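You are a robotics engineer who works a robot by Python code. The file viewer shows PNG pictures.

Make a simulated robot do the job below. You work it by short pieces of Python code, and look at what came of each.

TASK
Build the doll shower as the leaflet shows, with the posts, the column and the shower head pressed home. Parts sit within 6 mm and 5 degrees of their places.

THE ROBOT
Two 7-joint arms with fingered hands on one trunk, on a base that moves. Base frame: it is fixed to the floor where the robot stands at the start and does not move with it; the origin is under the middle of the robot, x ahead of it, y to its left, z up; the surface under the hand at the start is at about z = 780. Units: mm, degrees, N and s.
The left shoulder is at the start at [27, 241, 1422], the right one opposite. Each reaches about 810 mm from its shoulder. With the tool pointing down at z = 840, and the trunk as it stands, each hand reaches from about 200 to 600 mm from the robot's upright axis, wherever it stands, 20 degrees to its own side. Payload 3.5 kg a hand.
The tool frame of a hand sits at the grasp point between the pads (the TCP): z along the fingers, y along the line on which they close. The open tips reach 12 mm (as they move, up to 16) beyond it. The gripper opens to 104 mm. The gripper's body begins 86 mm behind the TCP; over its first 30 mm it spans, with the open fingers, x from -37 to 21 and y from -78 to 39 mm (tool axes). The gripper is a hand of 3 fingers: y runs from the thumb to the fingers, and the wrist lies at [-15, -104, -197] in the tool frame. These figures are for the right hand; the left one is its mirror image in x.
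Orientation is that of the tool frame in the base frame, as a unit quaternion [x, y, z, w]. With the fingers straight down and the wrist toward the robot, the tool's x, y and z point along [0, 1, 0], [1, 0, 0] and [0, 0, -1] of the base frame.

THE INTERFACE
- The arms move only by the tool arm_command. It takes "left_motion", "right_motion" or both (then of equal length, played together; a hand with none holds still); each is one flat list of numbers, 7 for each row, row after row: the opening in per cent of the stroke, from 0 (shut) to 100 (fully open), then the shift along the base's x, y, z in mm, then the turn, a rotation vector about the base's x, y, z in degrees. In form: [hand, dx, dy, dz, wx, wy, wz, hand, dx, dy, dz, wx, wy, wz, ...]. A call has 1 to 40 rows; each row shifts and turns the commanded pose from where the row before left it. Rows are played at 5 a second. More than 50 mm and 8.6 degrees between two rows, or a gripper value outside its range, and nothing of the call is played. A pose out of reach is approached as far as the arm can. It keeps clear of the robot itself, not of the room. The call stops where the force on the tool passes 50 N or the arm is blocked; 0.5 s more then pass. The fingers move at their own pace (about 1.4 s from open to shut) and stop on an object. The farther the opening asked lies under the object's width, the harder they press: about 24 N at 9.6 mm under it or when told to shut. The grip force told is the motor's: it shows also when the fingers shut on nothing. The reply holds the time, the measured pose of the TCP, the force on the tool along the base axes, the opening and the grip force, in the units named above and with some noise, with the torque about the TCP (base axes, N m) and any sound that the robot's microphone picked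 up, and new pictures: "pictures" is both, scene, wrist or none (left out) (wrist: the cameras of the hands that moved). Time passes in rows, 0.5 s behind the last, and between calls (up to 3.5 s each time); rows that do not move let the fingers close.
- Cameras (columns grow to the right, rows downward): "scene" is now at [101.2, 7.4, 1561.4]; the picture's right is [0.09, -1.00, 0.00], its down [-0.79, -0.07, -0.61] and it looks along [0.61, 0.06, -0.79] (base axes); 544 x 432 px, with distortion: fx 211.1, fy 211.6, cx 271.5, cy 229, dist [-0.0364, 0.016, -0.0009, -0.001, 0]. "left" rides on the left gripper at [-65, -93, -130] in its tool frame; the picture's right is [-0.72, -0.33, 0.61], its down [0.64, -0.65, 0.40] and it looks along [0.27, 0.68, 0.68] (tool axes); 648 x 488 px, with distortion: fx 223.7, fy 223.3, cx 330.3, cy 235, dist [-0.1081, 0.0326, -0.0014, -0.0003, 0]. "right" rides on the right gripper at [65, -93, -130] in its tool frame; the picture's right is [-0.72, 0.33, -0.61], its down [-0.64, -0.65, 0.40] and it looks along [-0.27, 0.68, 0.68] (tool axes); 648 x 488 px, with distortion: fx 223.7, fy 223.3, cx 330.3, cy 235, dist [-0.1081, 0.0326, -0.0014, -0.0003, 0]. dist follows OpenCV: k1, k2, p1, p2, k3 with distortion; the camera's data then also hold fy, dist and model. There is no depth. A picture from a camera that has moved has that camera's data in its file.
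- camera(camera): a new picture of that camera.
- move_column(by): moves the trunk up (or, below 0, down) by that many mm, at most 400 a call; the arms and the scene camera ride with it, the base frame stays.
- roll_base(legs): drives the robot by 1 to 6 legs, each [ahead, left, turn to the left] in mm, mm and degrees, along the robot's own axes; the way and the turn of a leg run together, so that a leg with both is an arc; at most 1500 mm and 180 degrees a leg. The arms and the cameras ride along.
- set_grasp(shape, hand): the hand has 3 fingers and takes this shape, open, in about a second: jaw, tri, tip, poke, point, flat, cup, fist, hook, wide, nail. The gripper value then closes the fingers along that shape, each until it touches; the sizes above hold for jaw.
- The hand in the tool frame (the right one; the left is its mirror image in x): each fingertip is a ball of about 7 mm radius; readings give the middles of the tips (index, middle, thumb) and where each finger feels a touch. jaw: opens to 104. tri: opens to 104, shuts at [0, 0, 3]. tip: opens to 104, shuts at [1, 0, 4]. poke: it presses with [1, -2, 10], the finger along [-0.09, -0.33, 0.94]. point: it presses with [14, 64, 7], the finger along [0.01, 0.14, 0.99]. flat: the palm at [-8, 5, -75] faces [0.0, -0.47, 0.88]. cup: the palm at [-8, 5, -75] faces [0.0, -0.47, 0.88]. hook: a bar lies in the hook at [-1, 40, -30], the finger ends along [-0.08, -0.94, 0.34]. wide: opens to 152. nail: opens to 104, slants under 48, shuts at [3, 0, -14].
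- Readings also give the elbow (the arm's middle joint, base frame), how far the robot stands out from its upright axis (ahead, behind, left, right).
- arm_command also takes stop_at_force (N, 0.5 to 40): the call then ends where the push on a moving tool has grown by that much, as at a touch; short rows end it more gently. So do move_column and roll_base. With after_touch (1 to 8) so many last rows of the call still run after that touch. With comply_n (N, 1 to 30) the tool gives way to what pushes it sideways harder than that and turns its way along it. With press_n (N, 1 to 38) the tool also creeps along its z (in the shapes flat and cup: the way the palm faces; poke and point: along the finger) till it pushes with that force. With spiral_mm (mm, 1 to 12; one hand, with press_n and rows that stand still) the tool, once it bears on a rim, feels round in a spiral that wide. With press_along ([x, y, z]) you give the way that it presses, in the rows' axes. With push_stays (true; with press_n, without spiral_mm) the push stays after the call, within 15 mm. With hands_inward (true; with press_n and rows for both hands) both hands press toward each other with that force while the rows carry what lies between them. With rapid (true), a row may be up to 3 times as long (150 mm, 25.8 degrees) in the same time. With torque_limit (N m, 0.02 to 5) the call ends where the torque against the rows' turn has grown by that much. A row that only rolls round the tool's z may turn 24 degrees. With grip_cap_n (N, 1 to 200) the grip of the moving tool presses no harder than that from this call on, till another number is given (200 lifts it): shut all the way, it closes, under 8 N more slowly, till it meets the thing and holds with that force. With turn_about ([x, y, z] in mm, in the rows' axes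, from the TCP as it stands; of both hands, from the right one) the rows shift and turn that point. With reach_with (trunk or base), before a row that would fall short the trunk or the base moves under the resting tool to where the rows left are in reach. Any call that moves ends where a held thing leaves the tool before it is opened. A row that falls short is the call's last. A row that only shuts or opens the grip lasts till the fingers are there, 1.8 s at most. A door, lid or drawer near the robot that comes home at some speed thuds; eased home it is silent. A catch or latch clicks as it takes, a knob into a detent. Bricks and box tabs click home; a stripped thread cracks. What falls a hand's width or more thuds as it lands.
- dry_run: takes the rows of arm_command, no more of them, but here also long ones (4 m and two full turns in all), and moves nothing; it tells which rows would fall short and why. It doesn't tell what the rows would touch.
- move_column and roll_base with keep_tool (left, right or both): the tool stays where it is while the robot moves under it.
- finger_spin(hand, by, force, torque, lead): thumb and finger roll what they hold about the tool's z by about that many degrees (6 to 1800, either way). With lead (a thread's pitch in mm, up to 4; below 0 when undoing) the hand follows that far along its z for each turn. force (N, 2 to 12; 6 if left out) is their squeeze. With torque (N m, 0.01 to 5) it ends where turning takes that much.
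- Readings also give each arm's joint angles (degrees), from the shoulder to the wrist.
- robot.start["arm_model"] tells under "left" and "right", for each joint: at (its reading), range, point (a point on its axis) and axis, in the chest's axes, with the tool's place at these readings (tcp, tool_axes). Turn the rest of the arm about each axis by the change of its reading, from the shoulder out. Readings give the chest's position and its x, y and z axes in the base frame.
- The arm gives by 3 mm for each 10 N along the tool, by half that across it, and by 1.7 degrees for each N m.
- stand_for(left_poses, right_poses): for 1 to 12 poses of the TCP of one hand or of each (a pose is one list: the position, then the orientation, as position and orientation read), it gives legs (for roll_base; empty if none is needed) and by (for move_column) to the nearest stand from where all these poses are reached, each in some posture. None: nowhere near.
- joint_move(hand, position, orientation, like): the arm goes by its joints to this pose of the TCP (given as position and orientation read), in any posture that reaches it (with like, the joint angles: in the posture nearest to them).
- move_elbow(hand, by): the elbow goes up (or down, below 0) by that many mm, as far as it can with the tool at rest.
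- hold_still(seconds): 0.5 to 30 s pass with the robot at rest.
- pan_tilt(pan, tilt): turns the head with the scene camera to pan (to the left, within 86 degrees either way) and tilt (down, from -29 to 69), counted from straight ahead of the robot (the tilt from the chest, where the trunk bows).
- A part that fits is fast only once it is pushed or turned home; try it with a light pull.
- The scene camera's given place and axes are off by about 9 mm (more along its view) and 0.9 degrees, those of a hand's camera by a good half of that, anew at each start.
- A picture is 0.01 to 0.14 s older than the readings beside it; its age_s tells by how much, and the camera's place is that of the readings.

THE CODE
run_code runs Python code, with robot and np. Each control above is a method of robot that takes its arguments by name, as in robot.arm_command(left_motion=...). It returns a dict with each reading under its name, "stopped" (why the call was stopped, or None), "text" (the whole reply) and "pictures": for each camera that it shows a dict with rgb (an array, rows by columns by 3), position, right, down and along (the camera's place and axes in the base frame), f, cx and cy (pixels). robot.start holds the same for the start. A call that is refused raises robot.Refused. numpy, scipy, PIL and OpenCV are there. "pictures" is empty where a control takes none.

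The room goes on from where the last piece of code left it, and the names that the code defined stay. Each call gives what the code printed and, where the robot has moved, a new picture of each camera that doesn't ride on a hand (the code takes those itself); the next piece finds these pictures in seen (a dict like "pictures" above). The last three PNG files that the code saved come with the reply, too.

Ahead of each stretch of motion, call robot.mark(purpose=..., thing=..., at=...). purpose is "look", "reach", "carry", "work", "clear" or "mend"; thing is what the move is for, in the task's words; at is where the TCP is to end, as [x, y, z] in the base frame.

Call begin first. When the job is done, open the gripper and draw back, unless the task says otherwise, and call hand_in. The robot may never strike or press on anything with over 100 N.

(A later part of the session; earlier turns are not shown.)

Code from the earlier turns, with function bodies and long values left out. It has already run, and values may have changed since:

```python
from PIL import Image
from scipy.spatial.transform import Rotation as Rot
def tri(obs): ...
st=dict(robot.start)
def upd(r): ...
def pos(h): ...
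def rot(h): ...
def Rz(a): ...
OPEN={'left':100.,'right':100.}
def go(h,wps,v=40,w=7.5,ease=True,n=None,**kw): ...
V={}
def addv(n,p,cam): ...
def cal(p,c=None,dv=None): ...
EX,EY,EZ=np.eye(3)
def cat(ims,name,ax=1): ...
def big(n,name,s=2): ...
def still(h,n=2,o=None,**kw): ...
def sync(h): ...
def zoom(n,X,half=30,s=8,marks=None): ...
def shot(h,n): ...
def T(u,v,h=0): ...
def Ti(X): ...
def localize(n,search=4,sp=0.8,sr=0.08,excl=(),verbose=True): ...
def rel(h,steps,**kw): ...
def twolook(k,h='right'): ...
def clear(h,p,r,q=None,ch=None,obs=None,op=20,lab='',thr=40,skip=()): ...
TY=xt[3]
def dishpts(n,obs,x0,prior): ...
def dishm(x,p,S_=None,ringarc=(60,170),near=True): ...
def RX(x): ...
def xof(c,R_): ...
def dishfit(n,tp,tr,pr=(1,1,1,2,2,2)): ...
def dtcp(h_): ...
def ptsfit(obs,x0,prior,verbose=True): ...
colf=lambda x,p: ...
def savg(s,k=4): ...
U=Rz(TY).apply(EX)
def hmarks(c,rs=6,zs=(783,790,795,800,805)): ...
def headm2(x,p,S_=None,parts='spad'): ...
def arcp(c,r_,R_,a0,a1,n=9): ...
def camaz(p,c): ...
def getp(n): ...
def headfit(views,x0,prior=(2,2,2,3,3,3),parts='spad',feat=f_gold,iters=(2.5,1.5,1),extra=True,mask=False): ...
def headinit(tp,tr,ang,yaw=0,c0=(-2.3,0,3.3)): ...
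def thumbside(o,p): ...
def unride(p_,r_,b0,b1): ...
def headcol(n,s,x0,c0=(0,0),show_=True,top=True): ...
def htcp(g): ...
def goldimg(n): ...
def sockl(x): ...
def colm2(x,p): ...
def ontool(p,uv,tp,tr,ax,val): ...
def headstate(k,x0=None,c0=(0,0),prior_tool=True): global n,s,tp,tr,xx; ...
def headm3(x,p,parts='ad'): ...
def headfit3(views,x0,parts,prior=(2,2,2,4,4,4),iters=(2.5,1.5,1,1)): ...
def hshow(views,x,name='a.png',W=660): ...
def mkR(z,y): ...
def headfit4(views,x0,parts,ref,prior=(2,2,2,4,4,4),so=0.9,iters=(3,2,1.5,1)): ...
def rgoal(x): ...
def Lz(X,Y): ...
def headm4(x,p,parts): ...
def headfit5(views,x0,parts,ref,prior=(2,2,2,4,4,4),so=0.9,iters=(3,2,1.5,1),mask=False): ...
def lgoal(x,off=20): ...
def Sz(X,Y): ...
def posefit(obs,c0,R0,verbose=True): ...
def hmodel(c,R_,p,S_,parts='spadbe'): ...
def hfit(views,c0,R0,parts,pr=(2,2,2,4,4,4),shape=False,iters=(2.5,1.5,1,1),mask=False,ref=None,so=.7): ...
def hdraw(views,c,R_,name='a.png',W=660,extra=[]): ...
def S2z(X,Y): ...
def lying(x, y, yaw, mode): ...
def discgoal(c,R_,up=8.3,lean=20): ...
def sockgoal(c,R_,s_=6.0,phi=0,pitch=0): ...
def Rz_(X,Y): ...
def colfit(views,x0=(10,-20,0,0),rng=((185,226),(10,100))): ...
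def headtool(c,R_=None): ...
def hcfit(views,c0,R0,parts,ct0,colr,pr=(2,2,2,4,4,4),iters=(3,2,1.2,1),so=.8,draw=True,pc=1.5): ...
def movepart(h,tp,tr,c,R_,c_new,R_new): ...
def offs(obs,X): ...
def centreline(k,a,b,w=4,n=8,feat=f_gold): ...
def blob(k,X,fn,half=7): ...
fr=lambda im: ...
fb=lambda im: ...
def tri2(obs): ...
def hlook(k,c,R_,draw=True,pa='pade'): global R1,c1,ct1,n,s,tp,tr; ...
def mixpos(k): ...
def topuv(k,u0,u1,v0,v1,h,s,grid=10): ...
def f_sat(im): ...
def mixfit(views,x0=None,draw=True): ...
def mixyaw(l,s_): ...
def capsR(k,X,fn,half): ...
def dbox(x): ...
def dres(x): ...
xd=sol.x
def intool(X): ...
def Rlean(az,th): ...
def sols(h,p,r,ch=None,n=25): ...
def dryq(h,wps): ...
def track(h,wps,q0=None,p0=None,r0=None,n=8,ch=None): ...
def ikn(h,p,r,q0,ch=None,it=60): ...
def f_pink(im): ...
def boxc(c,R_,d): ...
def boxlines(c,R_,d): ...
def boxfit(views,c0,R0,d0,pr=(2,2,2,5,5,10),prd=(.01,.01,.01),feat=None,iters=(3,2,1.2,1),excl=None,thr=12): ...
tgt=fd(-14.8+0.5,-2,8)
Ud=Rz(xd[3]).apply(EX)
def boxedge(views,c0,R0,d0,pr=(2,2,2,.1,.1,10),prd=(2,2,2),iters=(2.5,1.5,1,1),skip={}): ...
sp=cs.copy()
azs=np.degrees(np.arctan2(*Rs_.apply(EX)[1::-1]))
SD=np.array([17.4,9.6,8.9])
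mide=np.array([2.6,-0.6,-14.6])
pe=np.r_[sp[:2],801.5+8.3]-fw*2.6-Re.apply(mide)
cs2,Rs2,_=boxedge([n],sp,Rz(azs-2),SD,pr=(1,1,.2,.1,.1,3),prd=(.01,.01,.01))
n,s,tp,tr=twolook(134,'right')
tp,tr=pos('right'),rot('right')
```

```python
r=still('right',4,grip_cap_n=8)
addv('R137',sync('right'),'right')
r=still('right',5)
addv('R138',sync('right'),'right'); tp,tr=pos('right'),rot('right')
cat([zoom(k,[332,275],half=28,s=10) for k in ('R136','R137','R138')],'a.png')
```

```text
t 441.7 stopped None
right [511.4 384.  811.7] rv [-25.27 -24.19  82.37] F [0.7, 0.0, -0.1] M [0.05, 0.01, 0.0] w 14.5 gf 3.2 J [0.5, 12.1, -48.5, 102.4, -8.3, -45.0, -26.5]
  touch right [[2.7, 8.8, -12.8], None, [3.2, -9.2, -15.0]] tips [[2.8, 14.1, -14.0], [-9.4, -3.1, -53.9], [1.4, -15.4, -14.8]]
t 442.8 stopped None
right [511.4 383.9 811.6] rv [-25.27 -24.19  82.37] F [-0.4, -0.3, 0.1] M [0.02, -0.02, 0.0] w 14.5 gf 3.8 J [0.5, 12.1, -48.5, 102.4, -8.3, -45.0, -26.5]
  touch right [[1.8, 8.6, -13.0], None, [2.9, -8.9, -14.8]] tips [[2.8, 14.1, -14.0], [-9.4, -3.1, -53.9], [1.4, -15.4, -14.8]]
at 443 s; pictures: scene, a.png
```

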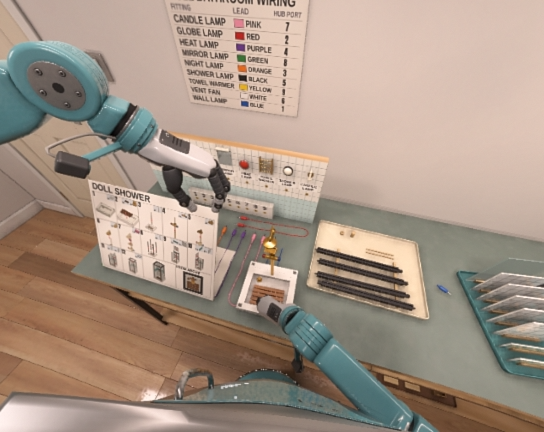

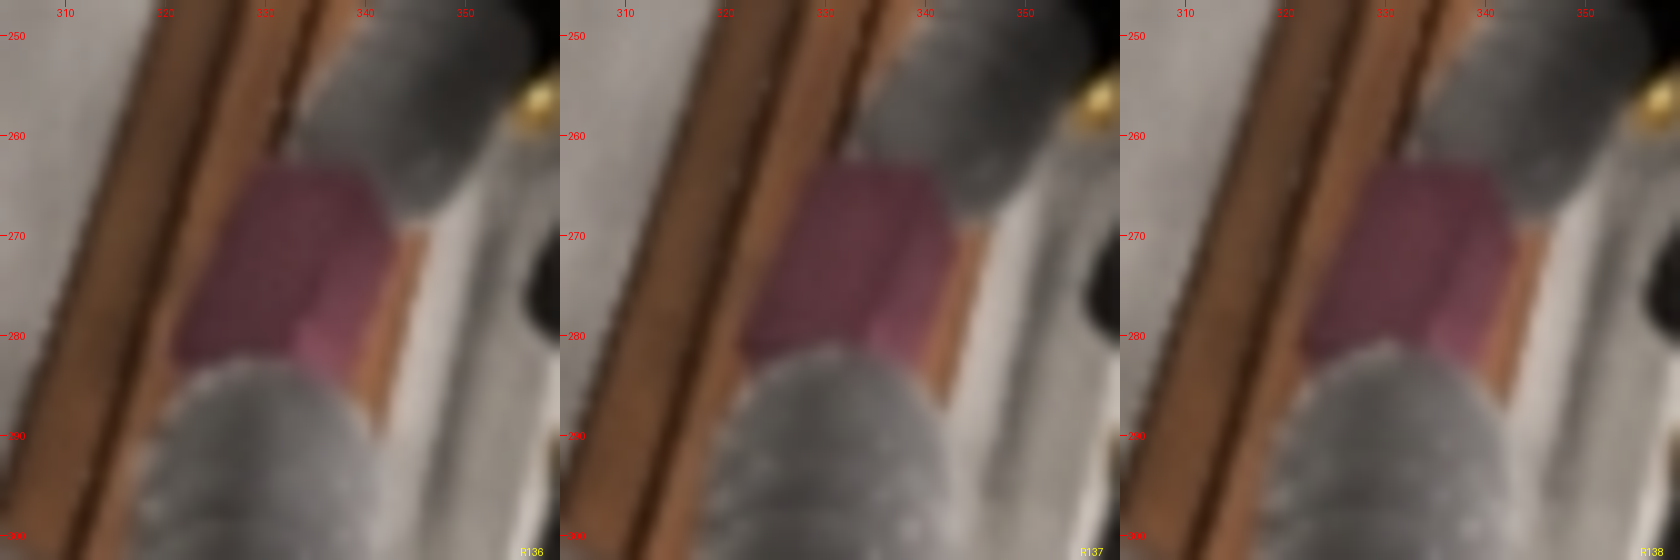

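```python
c0=tp+tr.apply([4.0,-0.3,-11.2])
c2,R2,_=boxedge(['R138'],c0,Rz(azs-3),SD,pr=(.7,.7,.7,3,3,3),prd=(.01,.01,.01),skip={'R138':[]},iters=(2,1.5,1))
soap_t=(tr.inv().apply(c2-tp),tr.inv()*R2); print(soap_t[0],soap_t[1].as_matrix())
cat([zoom('R138',[332,275],half=28,s=10,marks=boxlines(c2,R2,SD)),zoom('R138',[332,275],half=28,s=10,marks=boxlines(c0,Rz(azs-3),SD))],'b.png')
soap_t=(np.array([4.0,-0.3,-11.2]),tr.inv()*Rz(azs-3))
Rp=Rlean(xd[3],61)
pf=tgt+[0,0,6.0]-Rp.apply(soap_t[0]); print(Ti(pf),Ti(pf+Rp.apply([2.6,0,-15])))
w=[(tp+[0,5,40],None,None,25),(pf-Ud*35+[0,-3,-15],Rp),(pf-Ud*22+[0,0,2],Rp,None,18),(pf-Ud*14+[0,0,2],Rp,None,12)]
print(dryq('right',w))
robot.mark(purpose='carry',thing='soap',at=list(map(float,pf)))
r=go('right',w,v=35,w=6)
n,s,tp,tr=twolook(139,'right'); shot('left','L139'); localize('L139')
c0=tp+tr.apply(soap_t[0]); mk=boxlines(c0,tr*soap_t[1],SD)+dbox(xd)[1]; print(Ti(c0))
cat([zoom(n,T(25,0,180),half=45,s=7,marks=mk),zoom('L139',T(10,0,200),half=45,s=7,marks=mk),zoom(s,T(10,0,200),half=30,s=10,marks=mk)],'a.png'); big(n,'c.png',1.5)
```

```text
fit [501.26 383.9  818.14   1.79   6.67  -0.21  17.4    9.6    8.9 ] sd [0.7  0.49 0.39 1.08 1.07 1.17 0.01 0.01 0.01] n 50 med 0.16
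[  4.05  -0.79 -11.42] [[-0.03  0.78 -0.63]
 [ 1.    0.03 -0.01]
 [ 0.01 -0.63 -0.78]]
[ 45.54   1.74 176.73] [ 31.29   3.67 181.73]
every row is in reach
t 444.3 stopped stopped in row 6 (right hand): the held thing left the tool; the commanded pose is now the measured one
right [528.7 402.  889.1] rv [-33.16 -31.35  81.96] F [0.3, 0.0, -0.6] M [-0.01, 0.0, 0.0] w 4.4 gf 0.0 J [2.5, 9.7, -50.7, 112.3, -15.9, -54.6, -29.5]
  !! stopped in row 6 (right hand): the held thing left the tool; the commanded pose is now the measured one
loc R139 253 med 0.17 [-0.45 -0.74  0.33 -0.11  0.09  0.14] sd [0.11 0.07 0.07]
loc S239 357 med 0.1 [ 0.45  0.01  0.16  0.   -0.03 -0.01] sd [0.29 0.27 0.14]
loc L139 182 med 0.19 [ 1.55 -0.31  0.69  0.01  0.03 -0.04] sd [0.21 0.24 0.14]
[-37.14 -16.64  91.1 ]
at 444 s; pictures: scene, b.png, a.png, c.png
```

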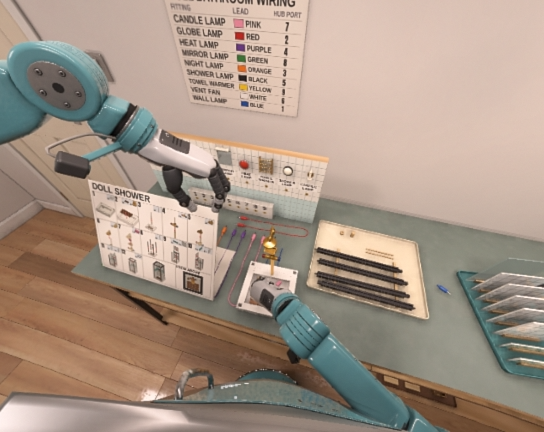

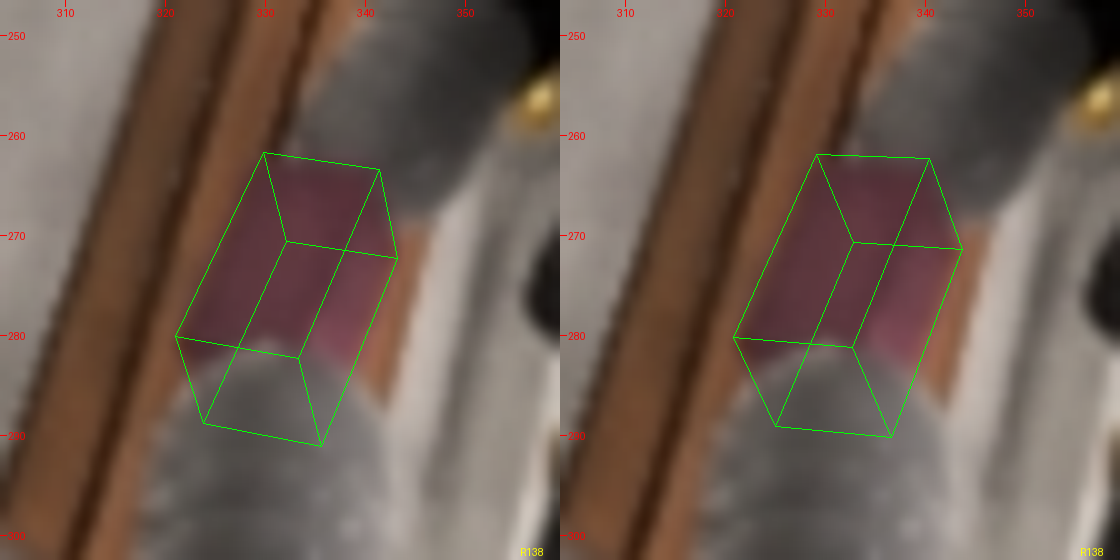

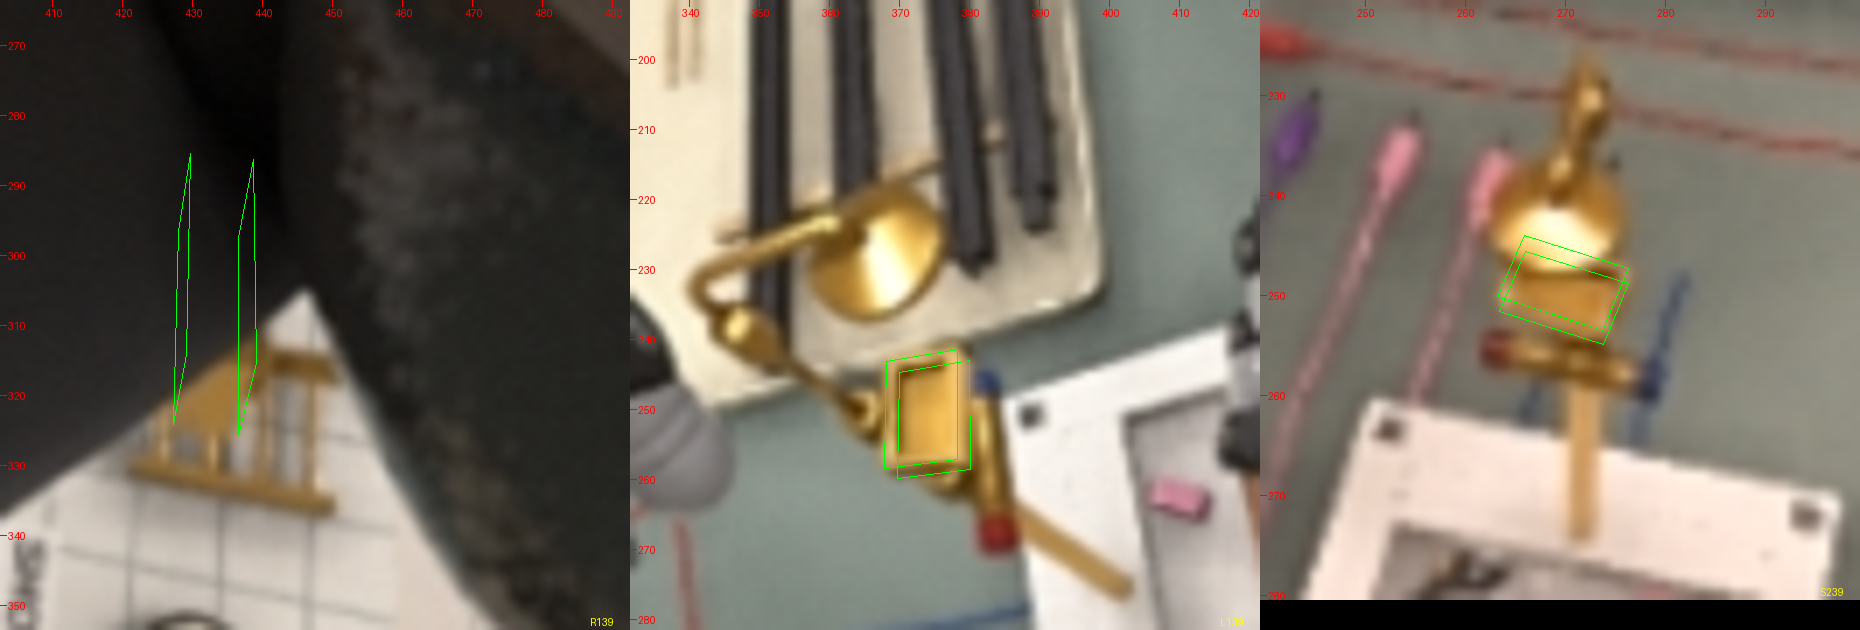

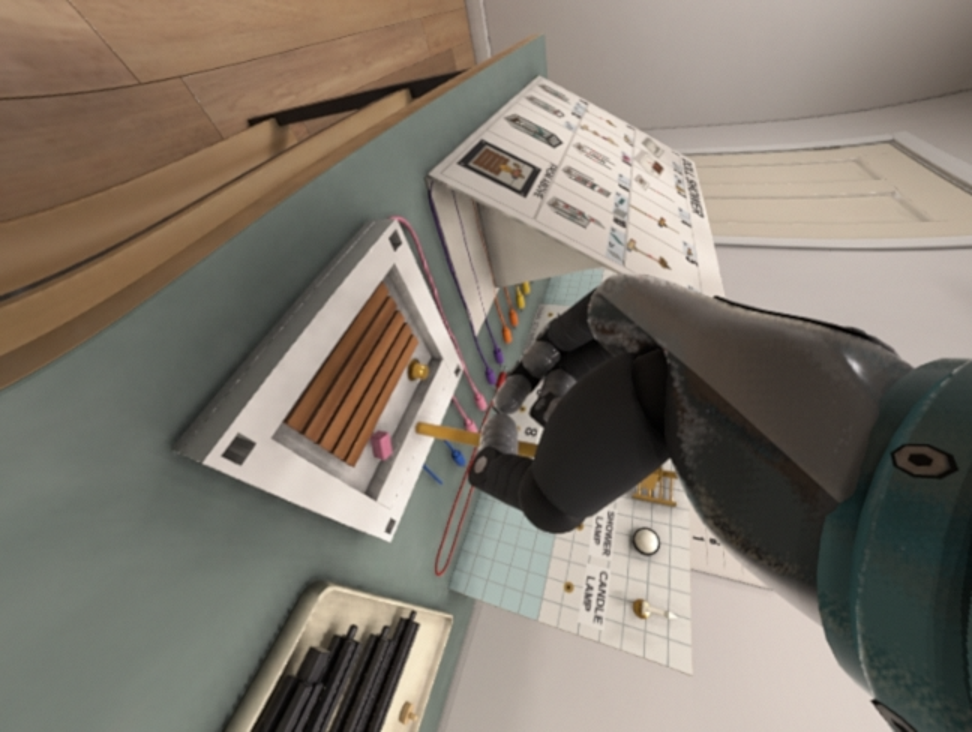

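```python
X,e=tri([(cal('R139'),255,296),(cal('L139'),409.7,262.5)]); print(Ti(X),e)
cs,Rs_,ds=boxedge(['R139','L139'],X-[0,0,2],Rz(TY-5),SD,iters=(4,3,2,1.5,1,1),prd=(.3,.5,.5))
print(Ti(cs),np.degrees(np.arctan2(*Rs_.apply(EX)[1::-1]))-TY,ds)
cat([zoom('R139',cs,half=28,s=10,marks=boxlines(cs,Rs_,ds)),zoom('L139',cs,half=20,s=14,marks=boxlines(cs,Rs_,ds)),topuv('L139',-20,70,-90,20,0,6)],'a.png')
```

```text
[ 26.12 -27.6   -4.92] [1. 1.]
fit [584.35 398.3  796.88   0.    -0.03  -1.61  26.03  12.78   9.03] sd [0.28 0.14 0.26 0.13 0.14 0.68 0.38 0.23 0.32] n 104 med 0.22
[ 28.19 -28.6   -5.69] -6.613319257670328 [26.03 12.78  9.03]
at 444 s; pictures: a.png
```

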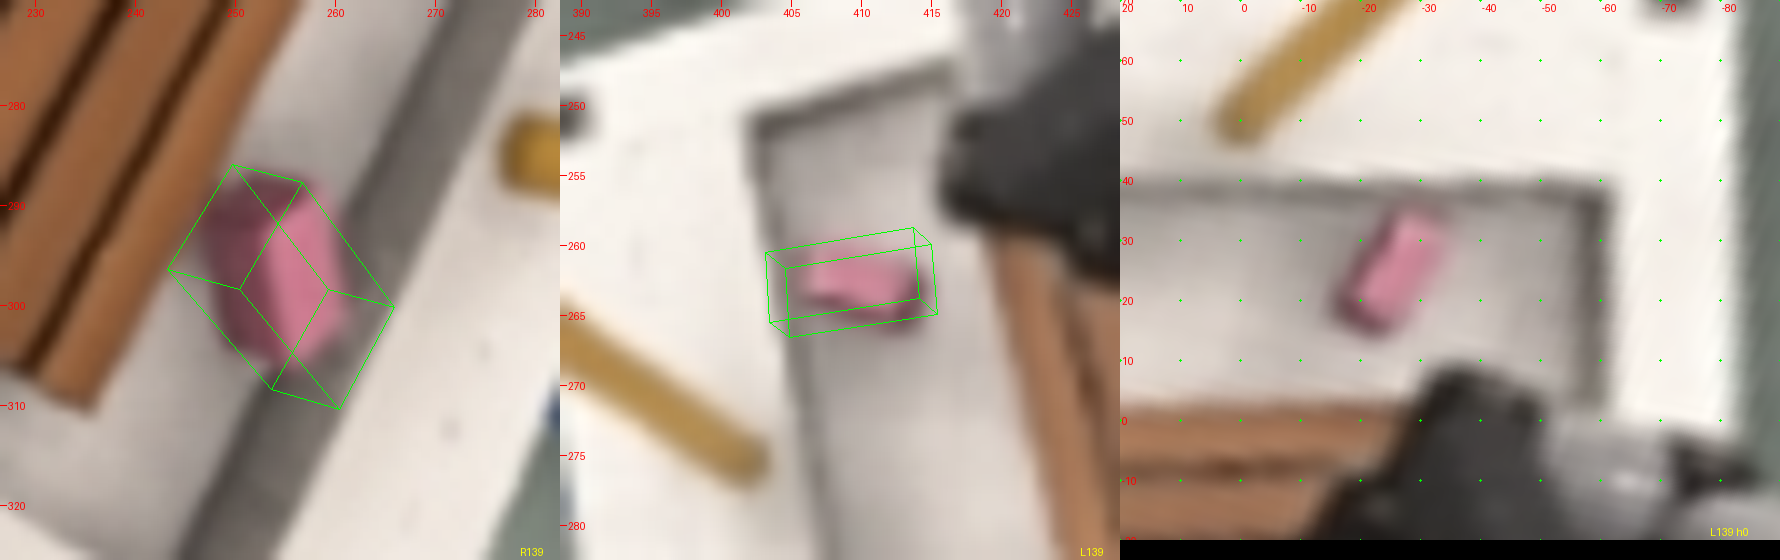

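```python
cs,Rs_,ds=boxedge(['R139','L139'],T(27,-27.5,-7.5),Rz(TY-28),SD,iters=(3,2,1.5,1,1),prd=(.01,.01,.01))
cs,Rs_,ds=boxedge(['R139','L139'],cs,Rs_,SD,iters=(1.5,1,1),prd=(1,1,1))
print(Ti(cs),np.degrees(np.arctan2(*Rs_.apply(EX)[1::-1]))-TY,ds)
cat([zoom('R139',cs,half=28,s=10,marks=boxlines(cs,Rs_,ds)),zoom('L139',cs,half=20,s=14,marks=boxlines(cs,Rs_,ds))],'a.png')
```

```text
fit [581.08 398.68 796.43   0.01  -0.02  -3.4   17.4    9.6    8.9 ] sd [0.26 0.13 0.22 0.13 0.14 1.35 0.01 0.01 0.01] n 125 med 0.19
fit [580.98 398.61 796.51   0.01  -0.02  -0.6   17.25   9.58   8.75] sd [0.27 0.14 0.23 0.13 0.14 1.42 0.3  0.25 0.25] n 124 med 0.19
[ 24.87 -27.92  -6.06] -31.997254628851035 [17.25  9.58  8.75]
at 444 s; pictures: a.png
```

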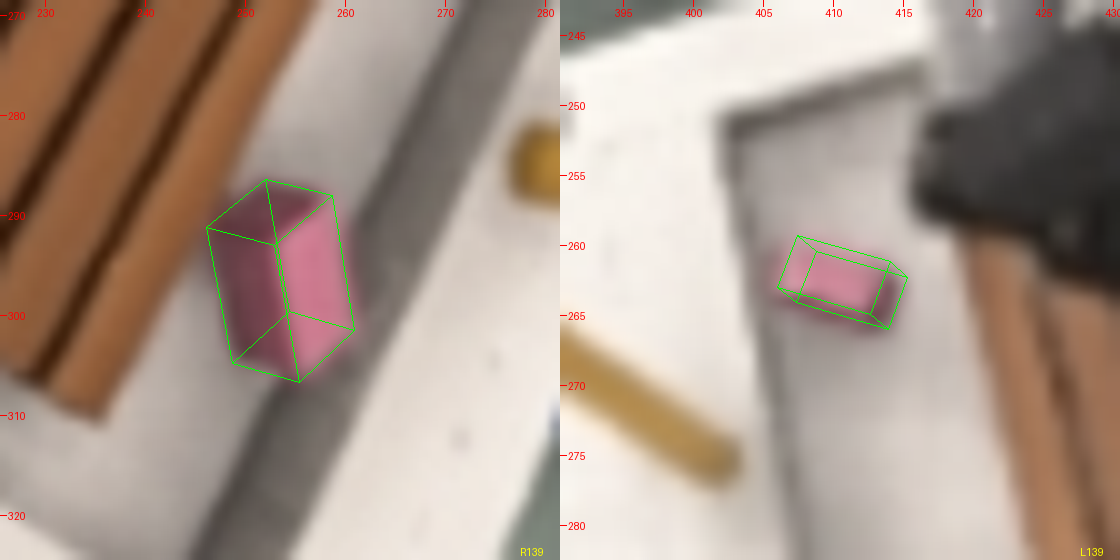

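```python
sp=cs.copy(); azs=TY-32; SD=np.array([17.3,9.6,8.8])
Rw=Rlean(TY-8,15); Rw=Rot.from_rotvec(np.radians(6)*Rw.apply(EX))*Rw; print(Rw.as_matrix())
cw=np.array([3.6,-0.6,-10.8]); pg=sp-Rw.apply(cw); print(Ti(pg))
colO=np.r_[[T(50,0,h) for h in range(0,260,5)],[T(37,v,128) for v in range(-24,28,4)],[T(u,v,170) for u in (24,45) for v in range(-12,20,4)],[T(10+16*np.cos(a),1+16*np.sin(a),240) for a in np.arange(0,6.3,.3)]]
clear('right',pg,Rw,obs={'col':colO},op=18,thr=100); clear('right',pg+[0,0,25],Rw,obs={'col':colO},op=18,thr=100)
robot.mark(purpose='mend',thing='soap',at=list(map(float,pg)))
w=[(pg-U*25+[0,0,45],Rw,17),(pg+[0,0,18],Rw,17,15)]
print(dryq('right',w))
r=go('right',w,v=30,w=7)
n,s,tp,tr=twolook(140,'right'); print(tp-pg)
cat([zoom(n,sp,half=35,s=8,marks=boxlines(sp,Rz(azs),SD)),zoom(n,sp,half=70,s=4)],'a.png')
```

```text
[[-0.97  0.06  0.25]
 [ 0.03  0.99 -0.11]
 [-0.26 -0.1  -0.96]]
[ 31.01 -29.32 -15.57]
   clear  ['col-palm2 0'] lowest index2 800
   clear  ['col-palm2 -2'] lowest index2 825
every row is in reach
t 446.4 stopped None
right [586.8 396.2 805.9] rv [-16.41  -6.9   86.71] F [-1.8, -0.9, 1.1] M [0.0, -0.02, 0.04] w 16.9 gf 0.0 J [22.3, 8.1, -45.7, 84.3, 23.6, -58.1, -35.8]
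  touch right [None, [-12.1, 33.3, -28.0], None] tips [[2.4, 16.1, -12.9], [-8.6, -4.9, -47.2], [1.7, -15.3, -15.0]]
loc R140 49 med 0.44 [ 0.11  0.02 -1.23 -0.08  0.09  0.22] sd [0.17 0.11 0.1 ]
loc S240 364 med 0.1 [ 0.44  0.03  0.08  0.   -0.02 -0.01] sd [0.28 0.27 0.14]
[-1.15 -1.07 19.13]
at 446 s; pictures: scene, a.png
```

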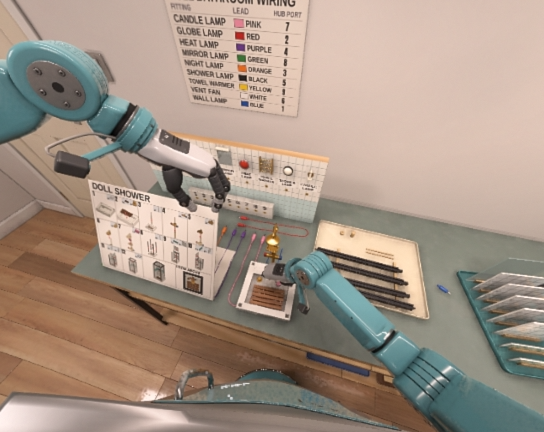

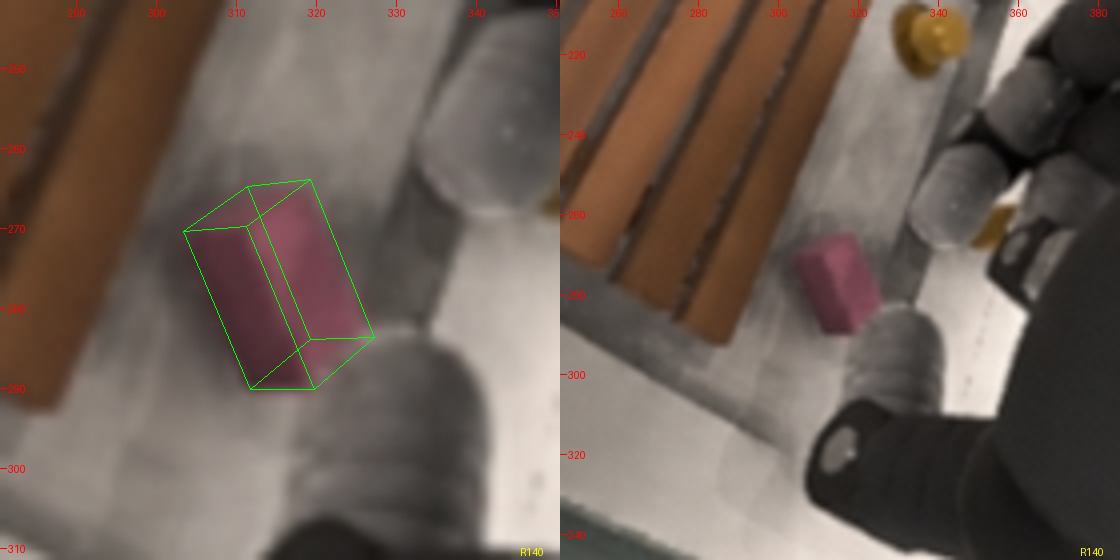

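```python
X=tp+tr.apply([-12.1,33.3,-28.0]); print(Ti(X))
shot('left','L140'); localize('L140')
r=upd(robot.hold_still(seconds=0.5)); print(r['right_mean force'] if 'right_mean force' in r else r['text'][:600], r.get('right_touch'))
cat([zoom('L140',T(35,0,100),half=60,s=7,marks=[X,T(50,0,0),np.array([T(49,2,129),T(48.5,3.5,223)])]),zoom(s,T(35,0,100),half=40,s=10,marks=[X])],'a.png')
```

```text
[40.24  4.6  30.3 ]
loc L140 191 med 0.19 [ 1.5  -0.38  0.71  0.02  0.06 -0.01] sd [0.21 0.24 0.14]
[-1.88, -0.02, 0.91] [None, [-11.4, 33.0, -28.1], None]
at 447 s; pictures: scene, a.png
```

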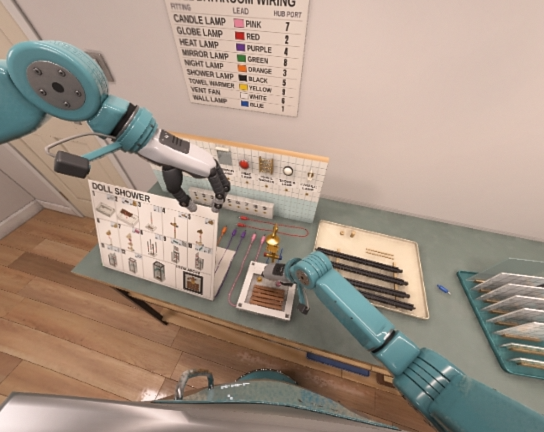

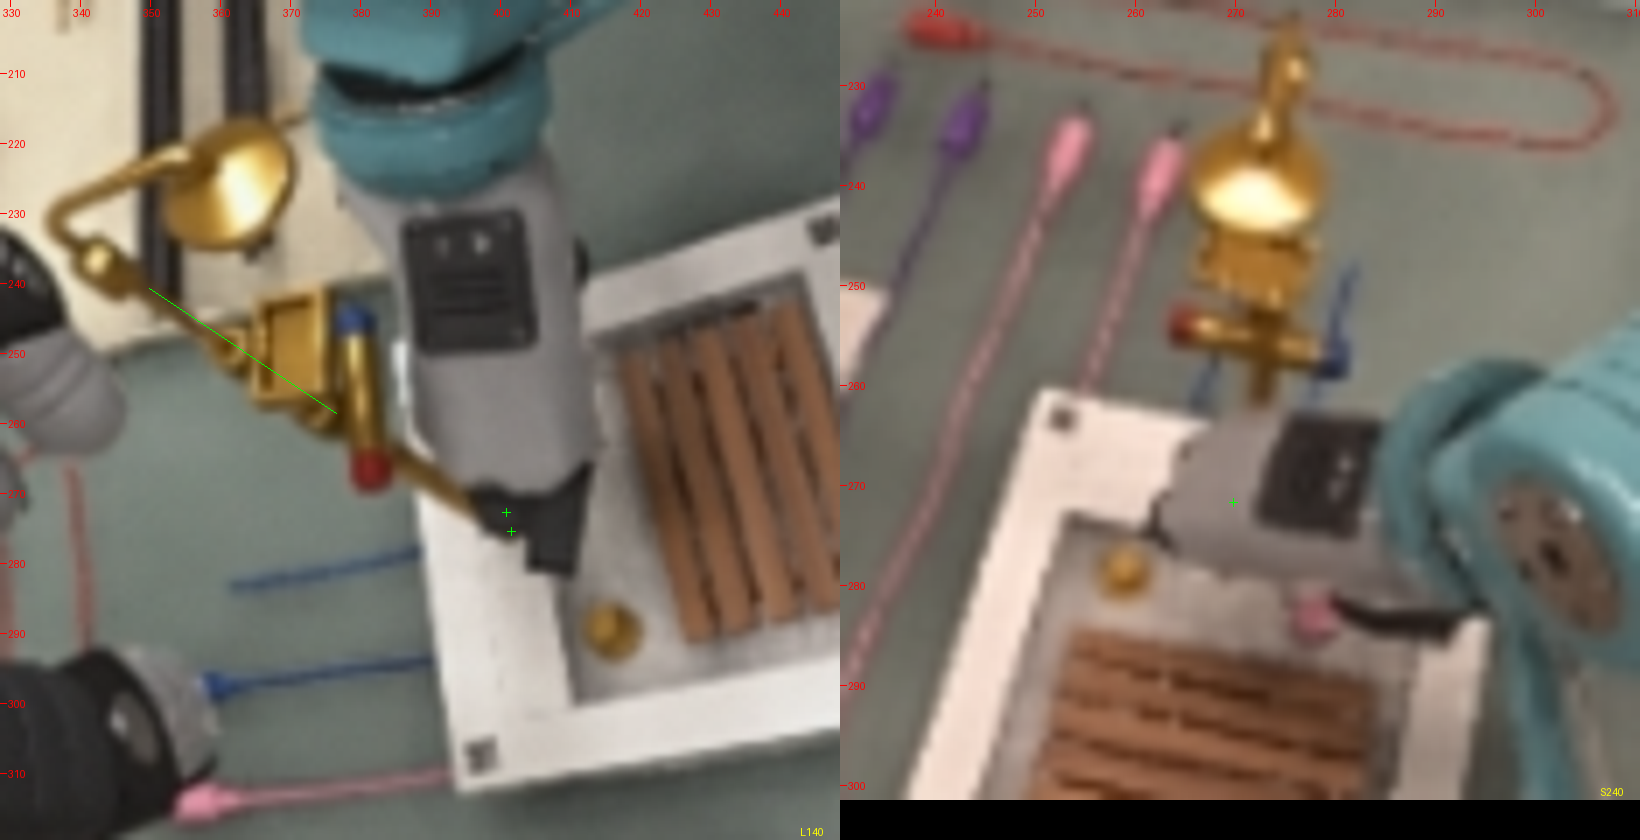

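```python
Rw=Rlean(TY-3,24); Rw=Rot.from_rotvec(np.radians(6)*Rw.apply(EX))*Rw
cw=np.array([3.8,-0.6,-11.0]); pg=sp-Rw.apply(cw)
print(Ti(pg+Rw.apply([-12.1,33.3,-28])))
r=go('right',[(pg+[0,0,16]-U*1.5,Rw,17)],v=5,w=4)
n,s,tp,tr=twolook(141,'right'); print(tp-pg); shot('left','L141'); localize('L141')
c1,R1,ct1,x1=hcfit(['L141',s],np.array([603,431,1025.6]),Rz(-172),{'L141':'spad',s:'ad'},np.array([603,431,1034.3]),{'L141':(-44,-16)},pr=(4,4,.5,3,3,5),iters=(4,3,2,1.2,1),draw=False,pc=4); print(c1)
cat([zoom(n,sp,half=35,s=8,marks=boxlines(sp,Rz(azs),SD)),zoom('L141',T(35,0,100),half=70,s=4,marks=[T(50,0,0),np.array([T(49,2,129),T(48.5,3.5,223)])])],'a.png')
```

```text
[35.81  7.04 12.61]
t 448.0 stopped None
right [588.7 400.3 803.3] rv [-22.92 -14.73  90.12] F [0.7, -1.7, 0.3] M [0.0, 0.02, 0.02] w 17.4 gf 0.1 J [20.2, 9.8, -48.7, 86.6, 17.6, -52.2, -38.3]
loc R141 50 med 0.52 [ 0.17  0.93 -0.94 -0.    0.1   0.11] sd [0.21 0.08 0.1 ]
loc S241 366 med 0.1 [ 0.33  0.04  0.15  0.   -0.02 -0.01] sd [0.28 0.27 0.14]
[-1.57  1.26 15.28]
loc L141 192 med 0.18 [ 1.49 -0.23  0.63  0.03  0.06 -0.02] sd [0.21 0.24 0.13]
fit [ 606.71  428.34 1025.74    0.67   -1.04    0.08    0.78    0.04   -0.96    0.19   -0.38] sd [0.61 0.55 0.42 0.72 0.77 0.42 3.04 2.54 0.5  0.51 0.66] n 133 med 0.22
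socket-top [ 2.94 -2.7  -8.56] axis [-0.02 -0.01  1.  ] yaw -171.92148314579094
[ 606.71  428.34 1025.74]
at 448 s; pictures: scene, a.png
```

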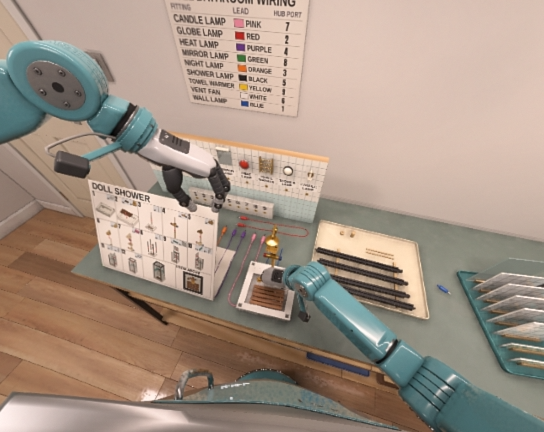

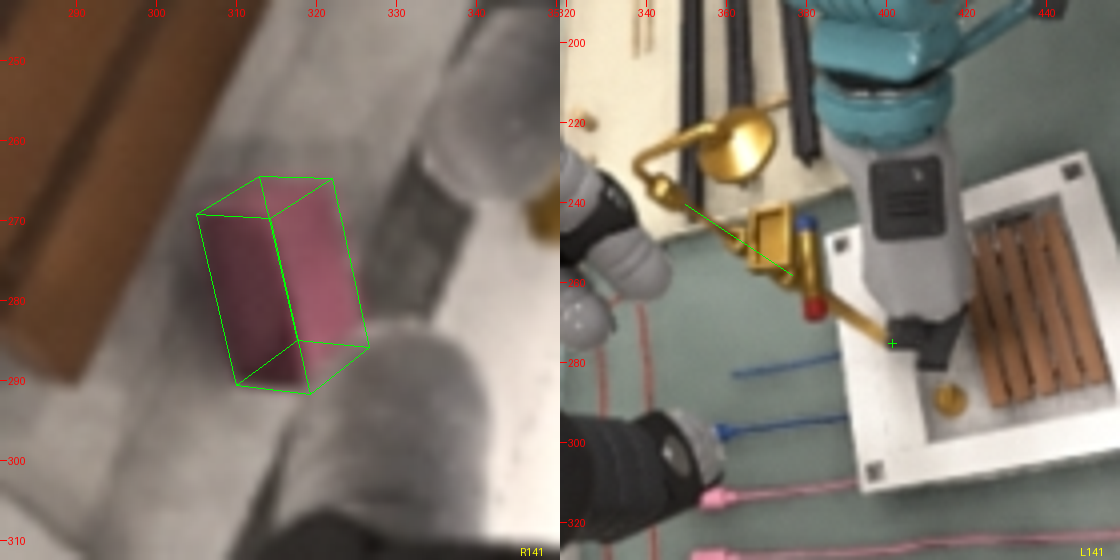

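```python
r=rel('right',[(0.3,-0.6,-4),(0.3,-0.6,-4),(0,0,-3)]+[(0,0,-1.2)]*6,stop_at_force=2.3)
n,s,tp,tr=twolook(142,'right'); print(tp-pg, tr.inv().apply(sp-tp))
cat([zoom(n,sp,half=35,s=8,marks=boxlines(sp,Rz(azs),SD)),zoom(n,sp,half=70,s=4)],'a.png')
```

```text
t 450.0 stopped stopped in row 8 (right hand): the force on the tool changed by as much as was asked; the commanded pose now lies on the row's line, as far along as the tool got
right [589.4 398.3 790.3] rv [-22.83 -14.64  90.13] F [0.0, -0.2, 0.6] M [0.0, 0.03, 0.05] w 17.4 gf 0.1 J [20.0, 9.6, -49.0, 83.9, 17.8, -49.7, -38.9]
  !! stopped in row 8 (right hand): the force on the tool changed by as much as was asked; the commanded pose now lies on the row's line, as far along as the tool got
  touch right [None, None, [3.0, -35.6, -11.6]] tips [[2.4, 16.4, -12.9], [-8.6, -4.9, -47.2], [2.2, -16.5, -14.6]]
loc R142 48 med 0.46 [-1.59 -0.35  0.39 -0.01  0.09  0.03] sd [0.19 0.07 0.11]
loc S242 365 med 0.1 [ 0.37  0.04  0.19  0.   -0.02 -0.01] sd [0.28 0.27 0.14]
[-1.54  0.03  2.19] [ 3.32 -0.46 -8.36]
at 450 s; pictures: scene, a.png
```

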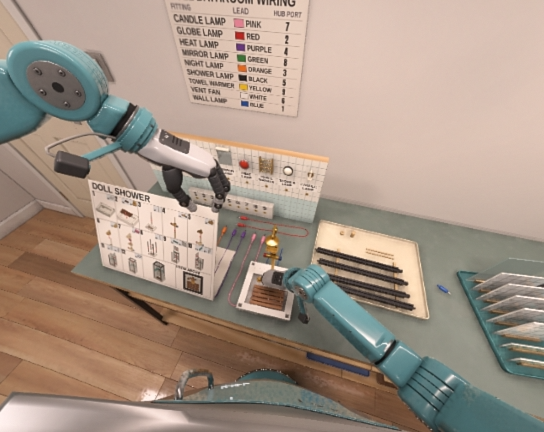

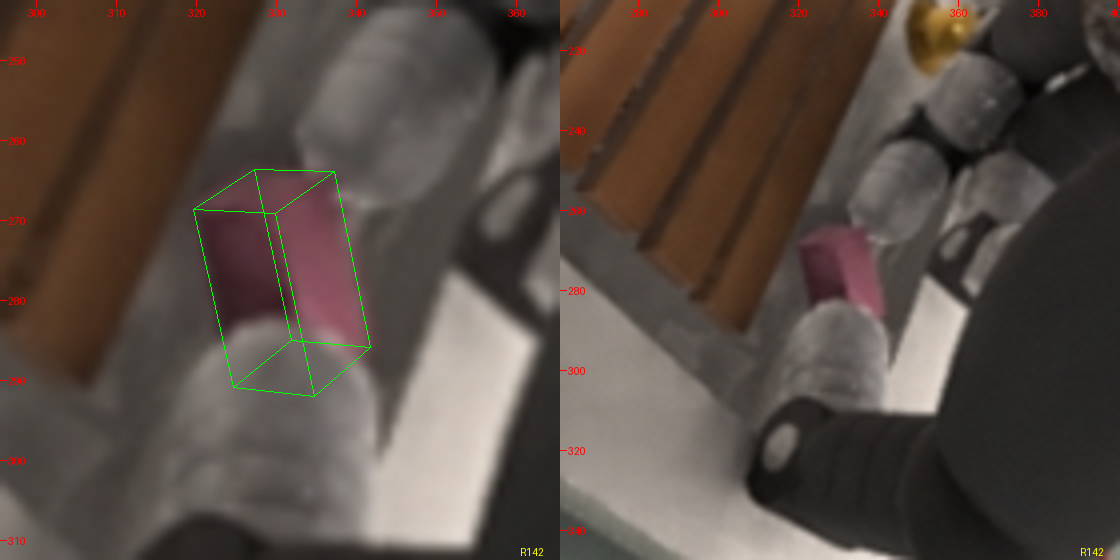

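```python
ax=tr.apply(EX)*2.0
r=rel('right',[(0.5,0.8,0,*ax)],turn_about=list(map(float,tr.apply([3,-35.6,-11.6]))))
r=still('right',3,o=0,grip_cap_n=5,press_n=2,press_along=[0,0,-1])
r=rel('right',[(0,0,5)]*3)
n,s,tp,tr=twolook(143,'right')
c0=tp+tr.apply([3.5,-1.5,-9.5])
c2,R2,_=boxedge([n],c0,Rz(azs+15),SD,pr=(1,1,1,4,4,10),prd=(.01,.01,.01),iters=(3,2,1.5,1))
print(tr.inv().apply(c2-tp), np.degrees(np.arctan2(*R2.apply(EX)[1::-1]))-TY)
cat([zoom(n,[332,275],half=28,s=10),zoom(n,[332,275],half=28,s=10,marks=boxlines(c2,R2,SD))],'a.png')
```

```text
t 450.6 stopped None
right [590.5 397.4 789.6] rv [-24.46 -13.19  89.94] F [-0.8, 0.2, 2.9] M [0.01, 0.03, 0.0] w 17.5 gf 0.1 J [20.5, 8.5, -49.2, 83.3, 15.8, -51.7, -37.9]
  touch right [[5.3, 20.2, -6.9], None, None] tips [[2.9, 15.2, -14.5], [-8.6, -4.9, -47.2], [3.1, -17.7, -14.2]]
t 451.7 stopped None
right [590.7 396.9 789.2] rv [-24.46 -13.19  89.94] F [0.3, -0.3, -0.9] M [0.0, 0.02, -0.01] w 7.6 gf 3.2 J [20.5, 8.6, -49.2, 83.2, 15.8, -51.6, -38.0]
  touch right [[3.5, 4.2, -11.5], None, [1.6, -7.9, -11.2]] tips [[4.4, 9.1, -13.8], [-8.6, -2.6, -49.4], [1.9, -13.4, -16.0]]
t 452.7 stopped None
right [589.7 397.9 805.1] rv [-24.46 -13.19  89.94] F [-0.7, -0.4, -0.1] M [-0.01, 0.0, -0.02] w 5.7 gf 3.3 J [20.6, 9.2, -48.9, 86.6, 15.9, -54.6, -37.3]
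  touch right [[2.9, 3.5, -10.3], None, [1.8, -7.6, -9.8]] tips [[3.6, 9.0, -14.6], [-9.5, -3.1, -52.7], [2.5, -12.6, -14.2]]
loc R143 47 med 0.64 [-1.02 -0.45 -0.25 -0.05  0.14  0.05] sd [0.22 0.09 0.11]
loc S243 367 med 0.1 [ 0.43 -0.03  0.13 -0.   -0.02 -0.01] sd [0.28 0.27 0.14]
fit [582.32 397.48 809.34  -5.8   -1.89   6.47  17.3    9.6    8.8 ] sd [0.82 0.57 0.76 2.04 1.21 0.7  0.01 0.01 0.01] n 58 med 0.15
[ 3.55 -0.75 -6.93] -10.396994843813184
at 453 s; pictures: scene, a.png
```

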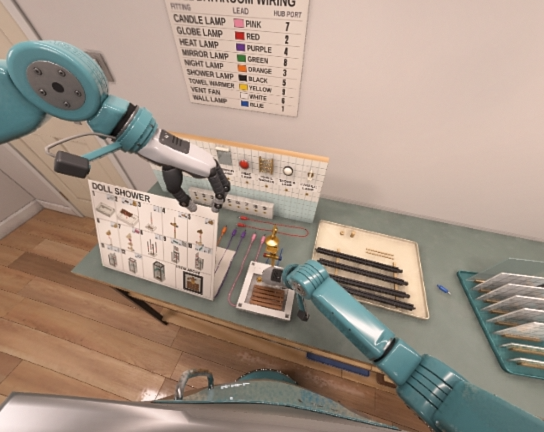

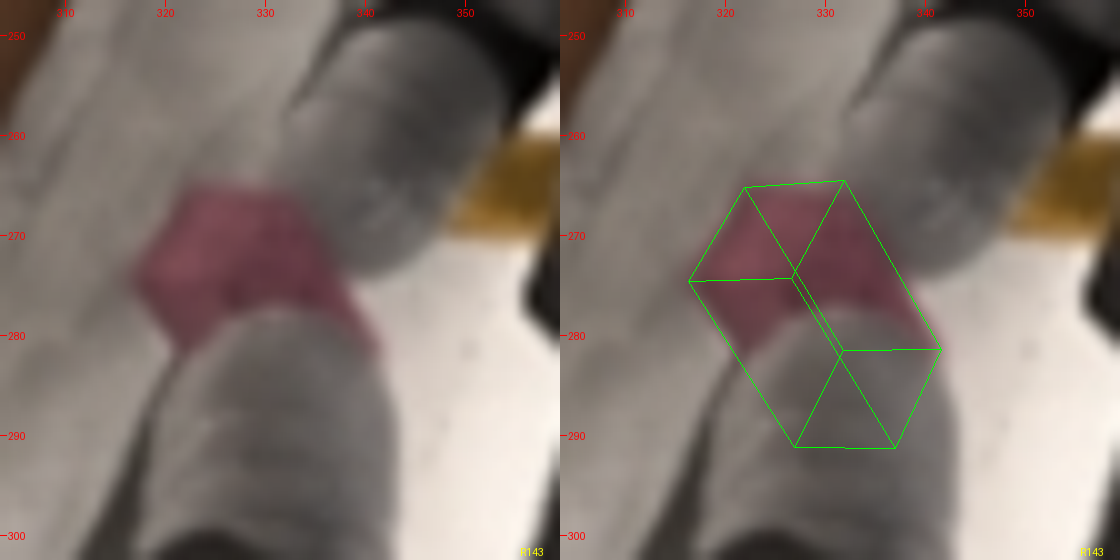

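```python
import inspect
print(pos('right'), rot('right').as_quat(), OPEN)
```

```text
[588.37 397.58 804.39] [-0.01  0.98 -0.06  0.21] {'left': 24.0, 'right': 0}
at 453 s; pictures: none, as the robot has not moved
```

```python
n,s,tp,tr=twolook(144)
pl=shot('left','L144'); 
try: localize('L144')
except Exception as e: print(e)
Image.fromarray(cat([big(n,2)]) if False else np.array(Image.fromarray(V[n]['rgb']).resize((1296,976),Image.BICUBIC))).save('a.png')
Image.fromarray(V['L144']['rgb']).resize((1296,976),Image.BICUBIC).save('b.png')
Image.fromarray(V[s]['rgb']).resize((1632,1296),Image.BICUBIC).save('c.png')
print(tp,Ti(tp))
print(st['text'] if 'text' in st else list(st.keys()))
```

```text
loc R144 45 med 0.52 [-1.01 -0.48 -0.32 -0.07  0.12  0.08] sd [0.22 0.09 0.11]
loc S244 367 med 0.1 [ 0.42 -0.03  0.13 -0.   -0.02 -0.01] sd [0.28 0.27 0.14]
loc L144 189 med 0.18 [ 1.51 -0.24  0.62  0.04  0.05 -0.02] sd [0.21 0.24 0.14]
[588.34 397.48 804.4 ] [ 32.07 -29.85   1.83]
clock: 452.7
left_position: [519.7, 544.0, 1160.1]
left_orientation: [0.966, 0.26, 0.001, 0.0]
left_wrist_force: [-0.4, -0.3, -1.0]
left_moment: [0.03, -0.01, 0.01]
left_grip_width: 25.0
left_finger_force: 0.1
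left_shape: tri
left_fingertips: [[-8.9, 19.9, 4.4], [9.4, 20.1, 3.0], [0.0, -19.8, 2.8]]
left_joint angles: [88.8, 57.7, -73.8, 119.0, 101.9, -65.7, -13.5]
left_elbow: [274.1, 822.9, 1297.4]
right_position: [589.7, 397.9, 805.1]
right_orientation: [-0.013, 0.976, -0.062, 0.207]
right_wrist_force: [-0.7, -0.4, -0.1]
right_moment: [-0.01, 0.0, -0.02]
right_grip_width: 5.7
right_finger_force: 3.3
right_shape: nail
right_fingertips: [[3.6, 9.0, -14.6], [-9.5, -3.1, -52.7], [2.5, -12.6, -14.2]]
right_touch: [[2.9, 3.5, -10.3], -, [1.8, -7.6, -9.8]]
right_joint angles: [20.6, 9.2, -48.9, 86.6, 15.9, -54.6, -37.3]
right_elbow: [377.6, 74.8, 1025.4]
right joints allow a turn about the tool's z of: [30.0, -100.0]
trunk travel left (down, up): [-401.0, 353.0]
robot x, y, heading: [169.9, 299.5, 14.1]
stands out: [449.0, 240.0, 549.0, 338.0]
chest position: [193.2, 305.7, 1308.5]
chest axes: [[0.9684, 0.2418, -0.0607], [-0.2423, 0.9702, 0.0], [0.0589, 0.0147, 0.9982]]
head pan, tilt: [5.1, 52.1]
at 453 s; pictures: a.png, b.png, c.png
```

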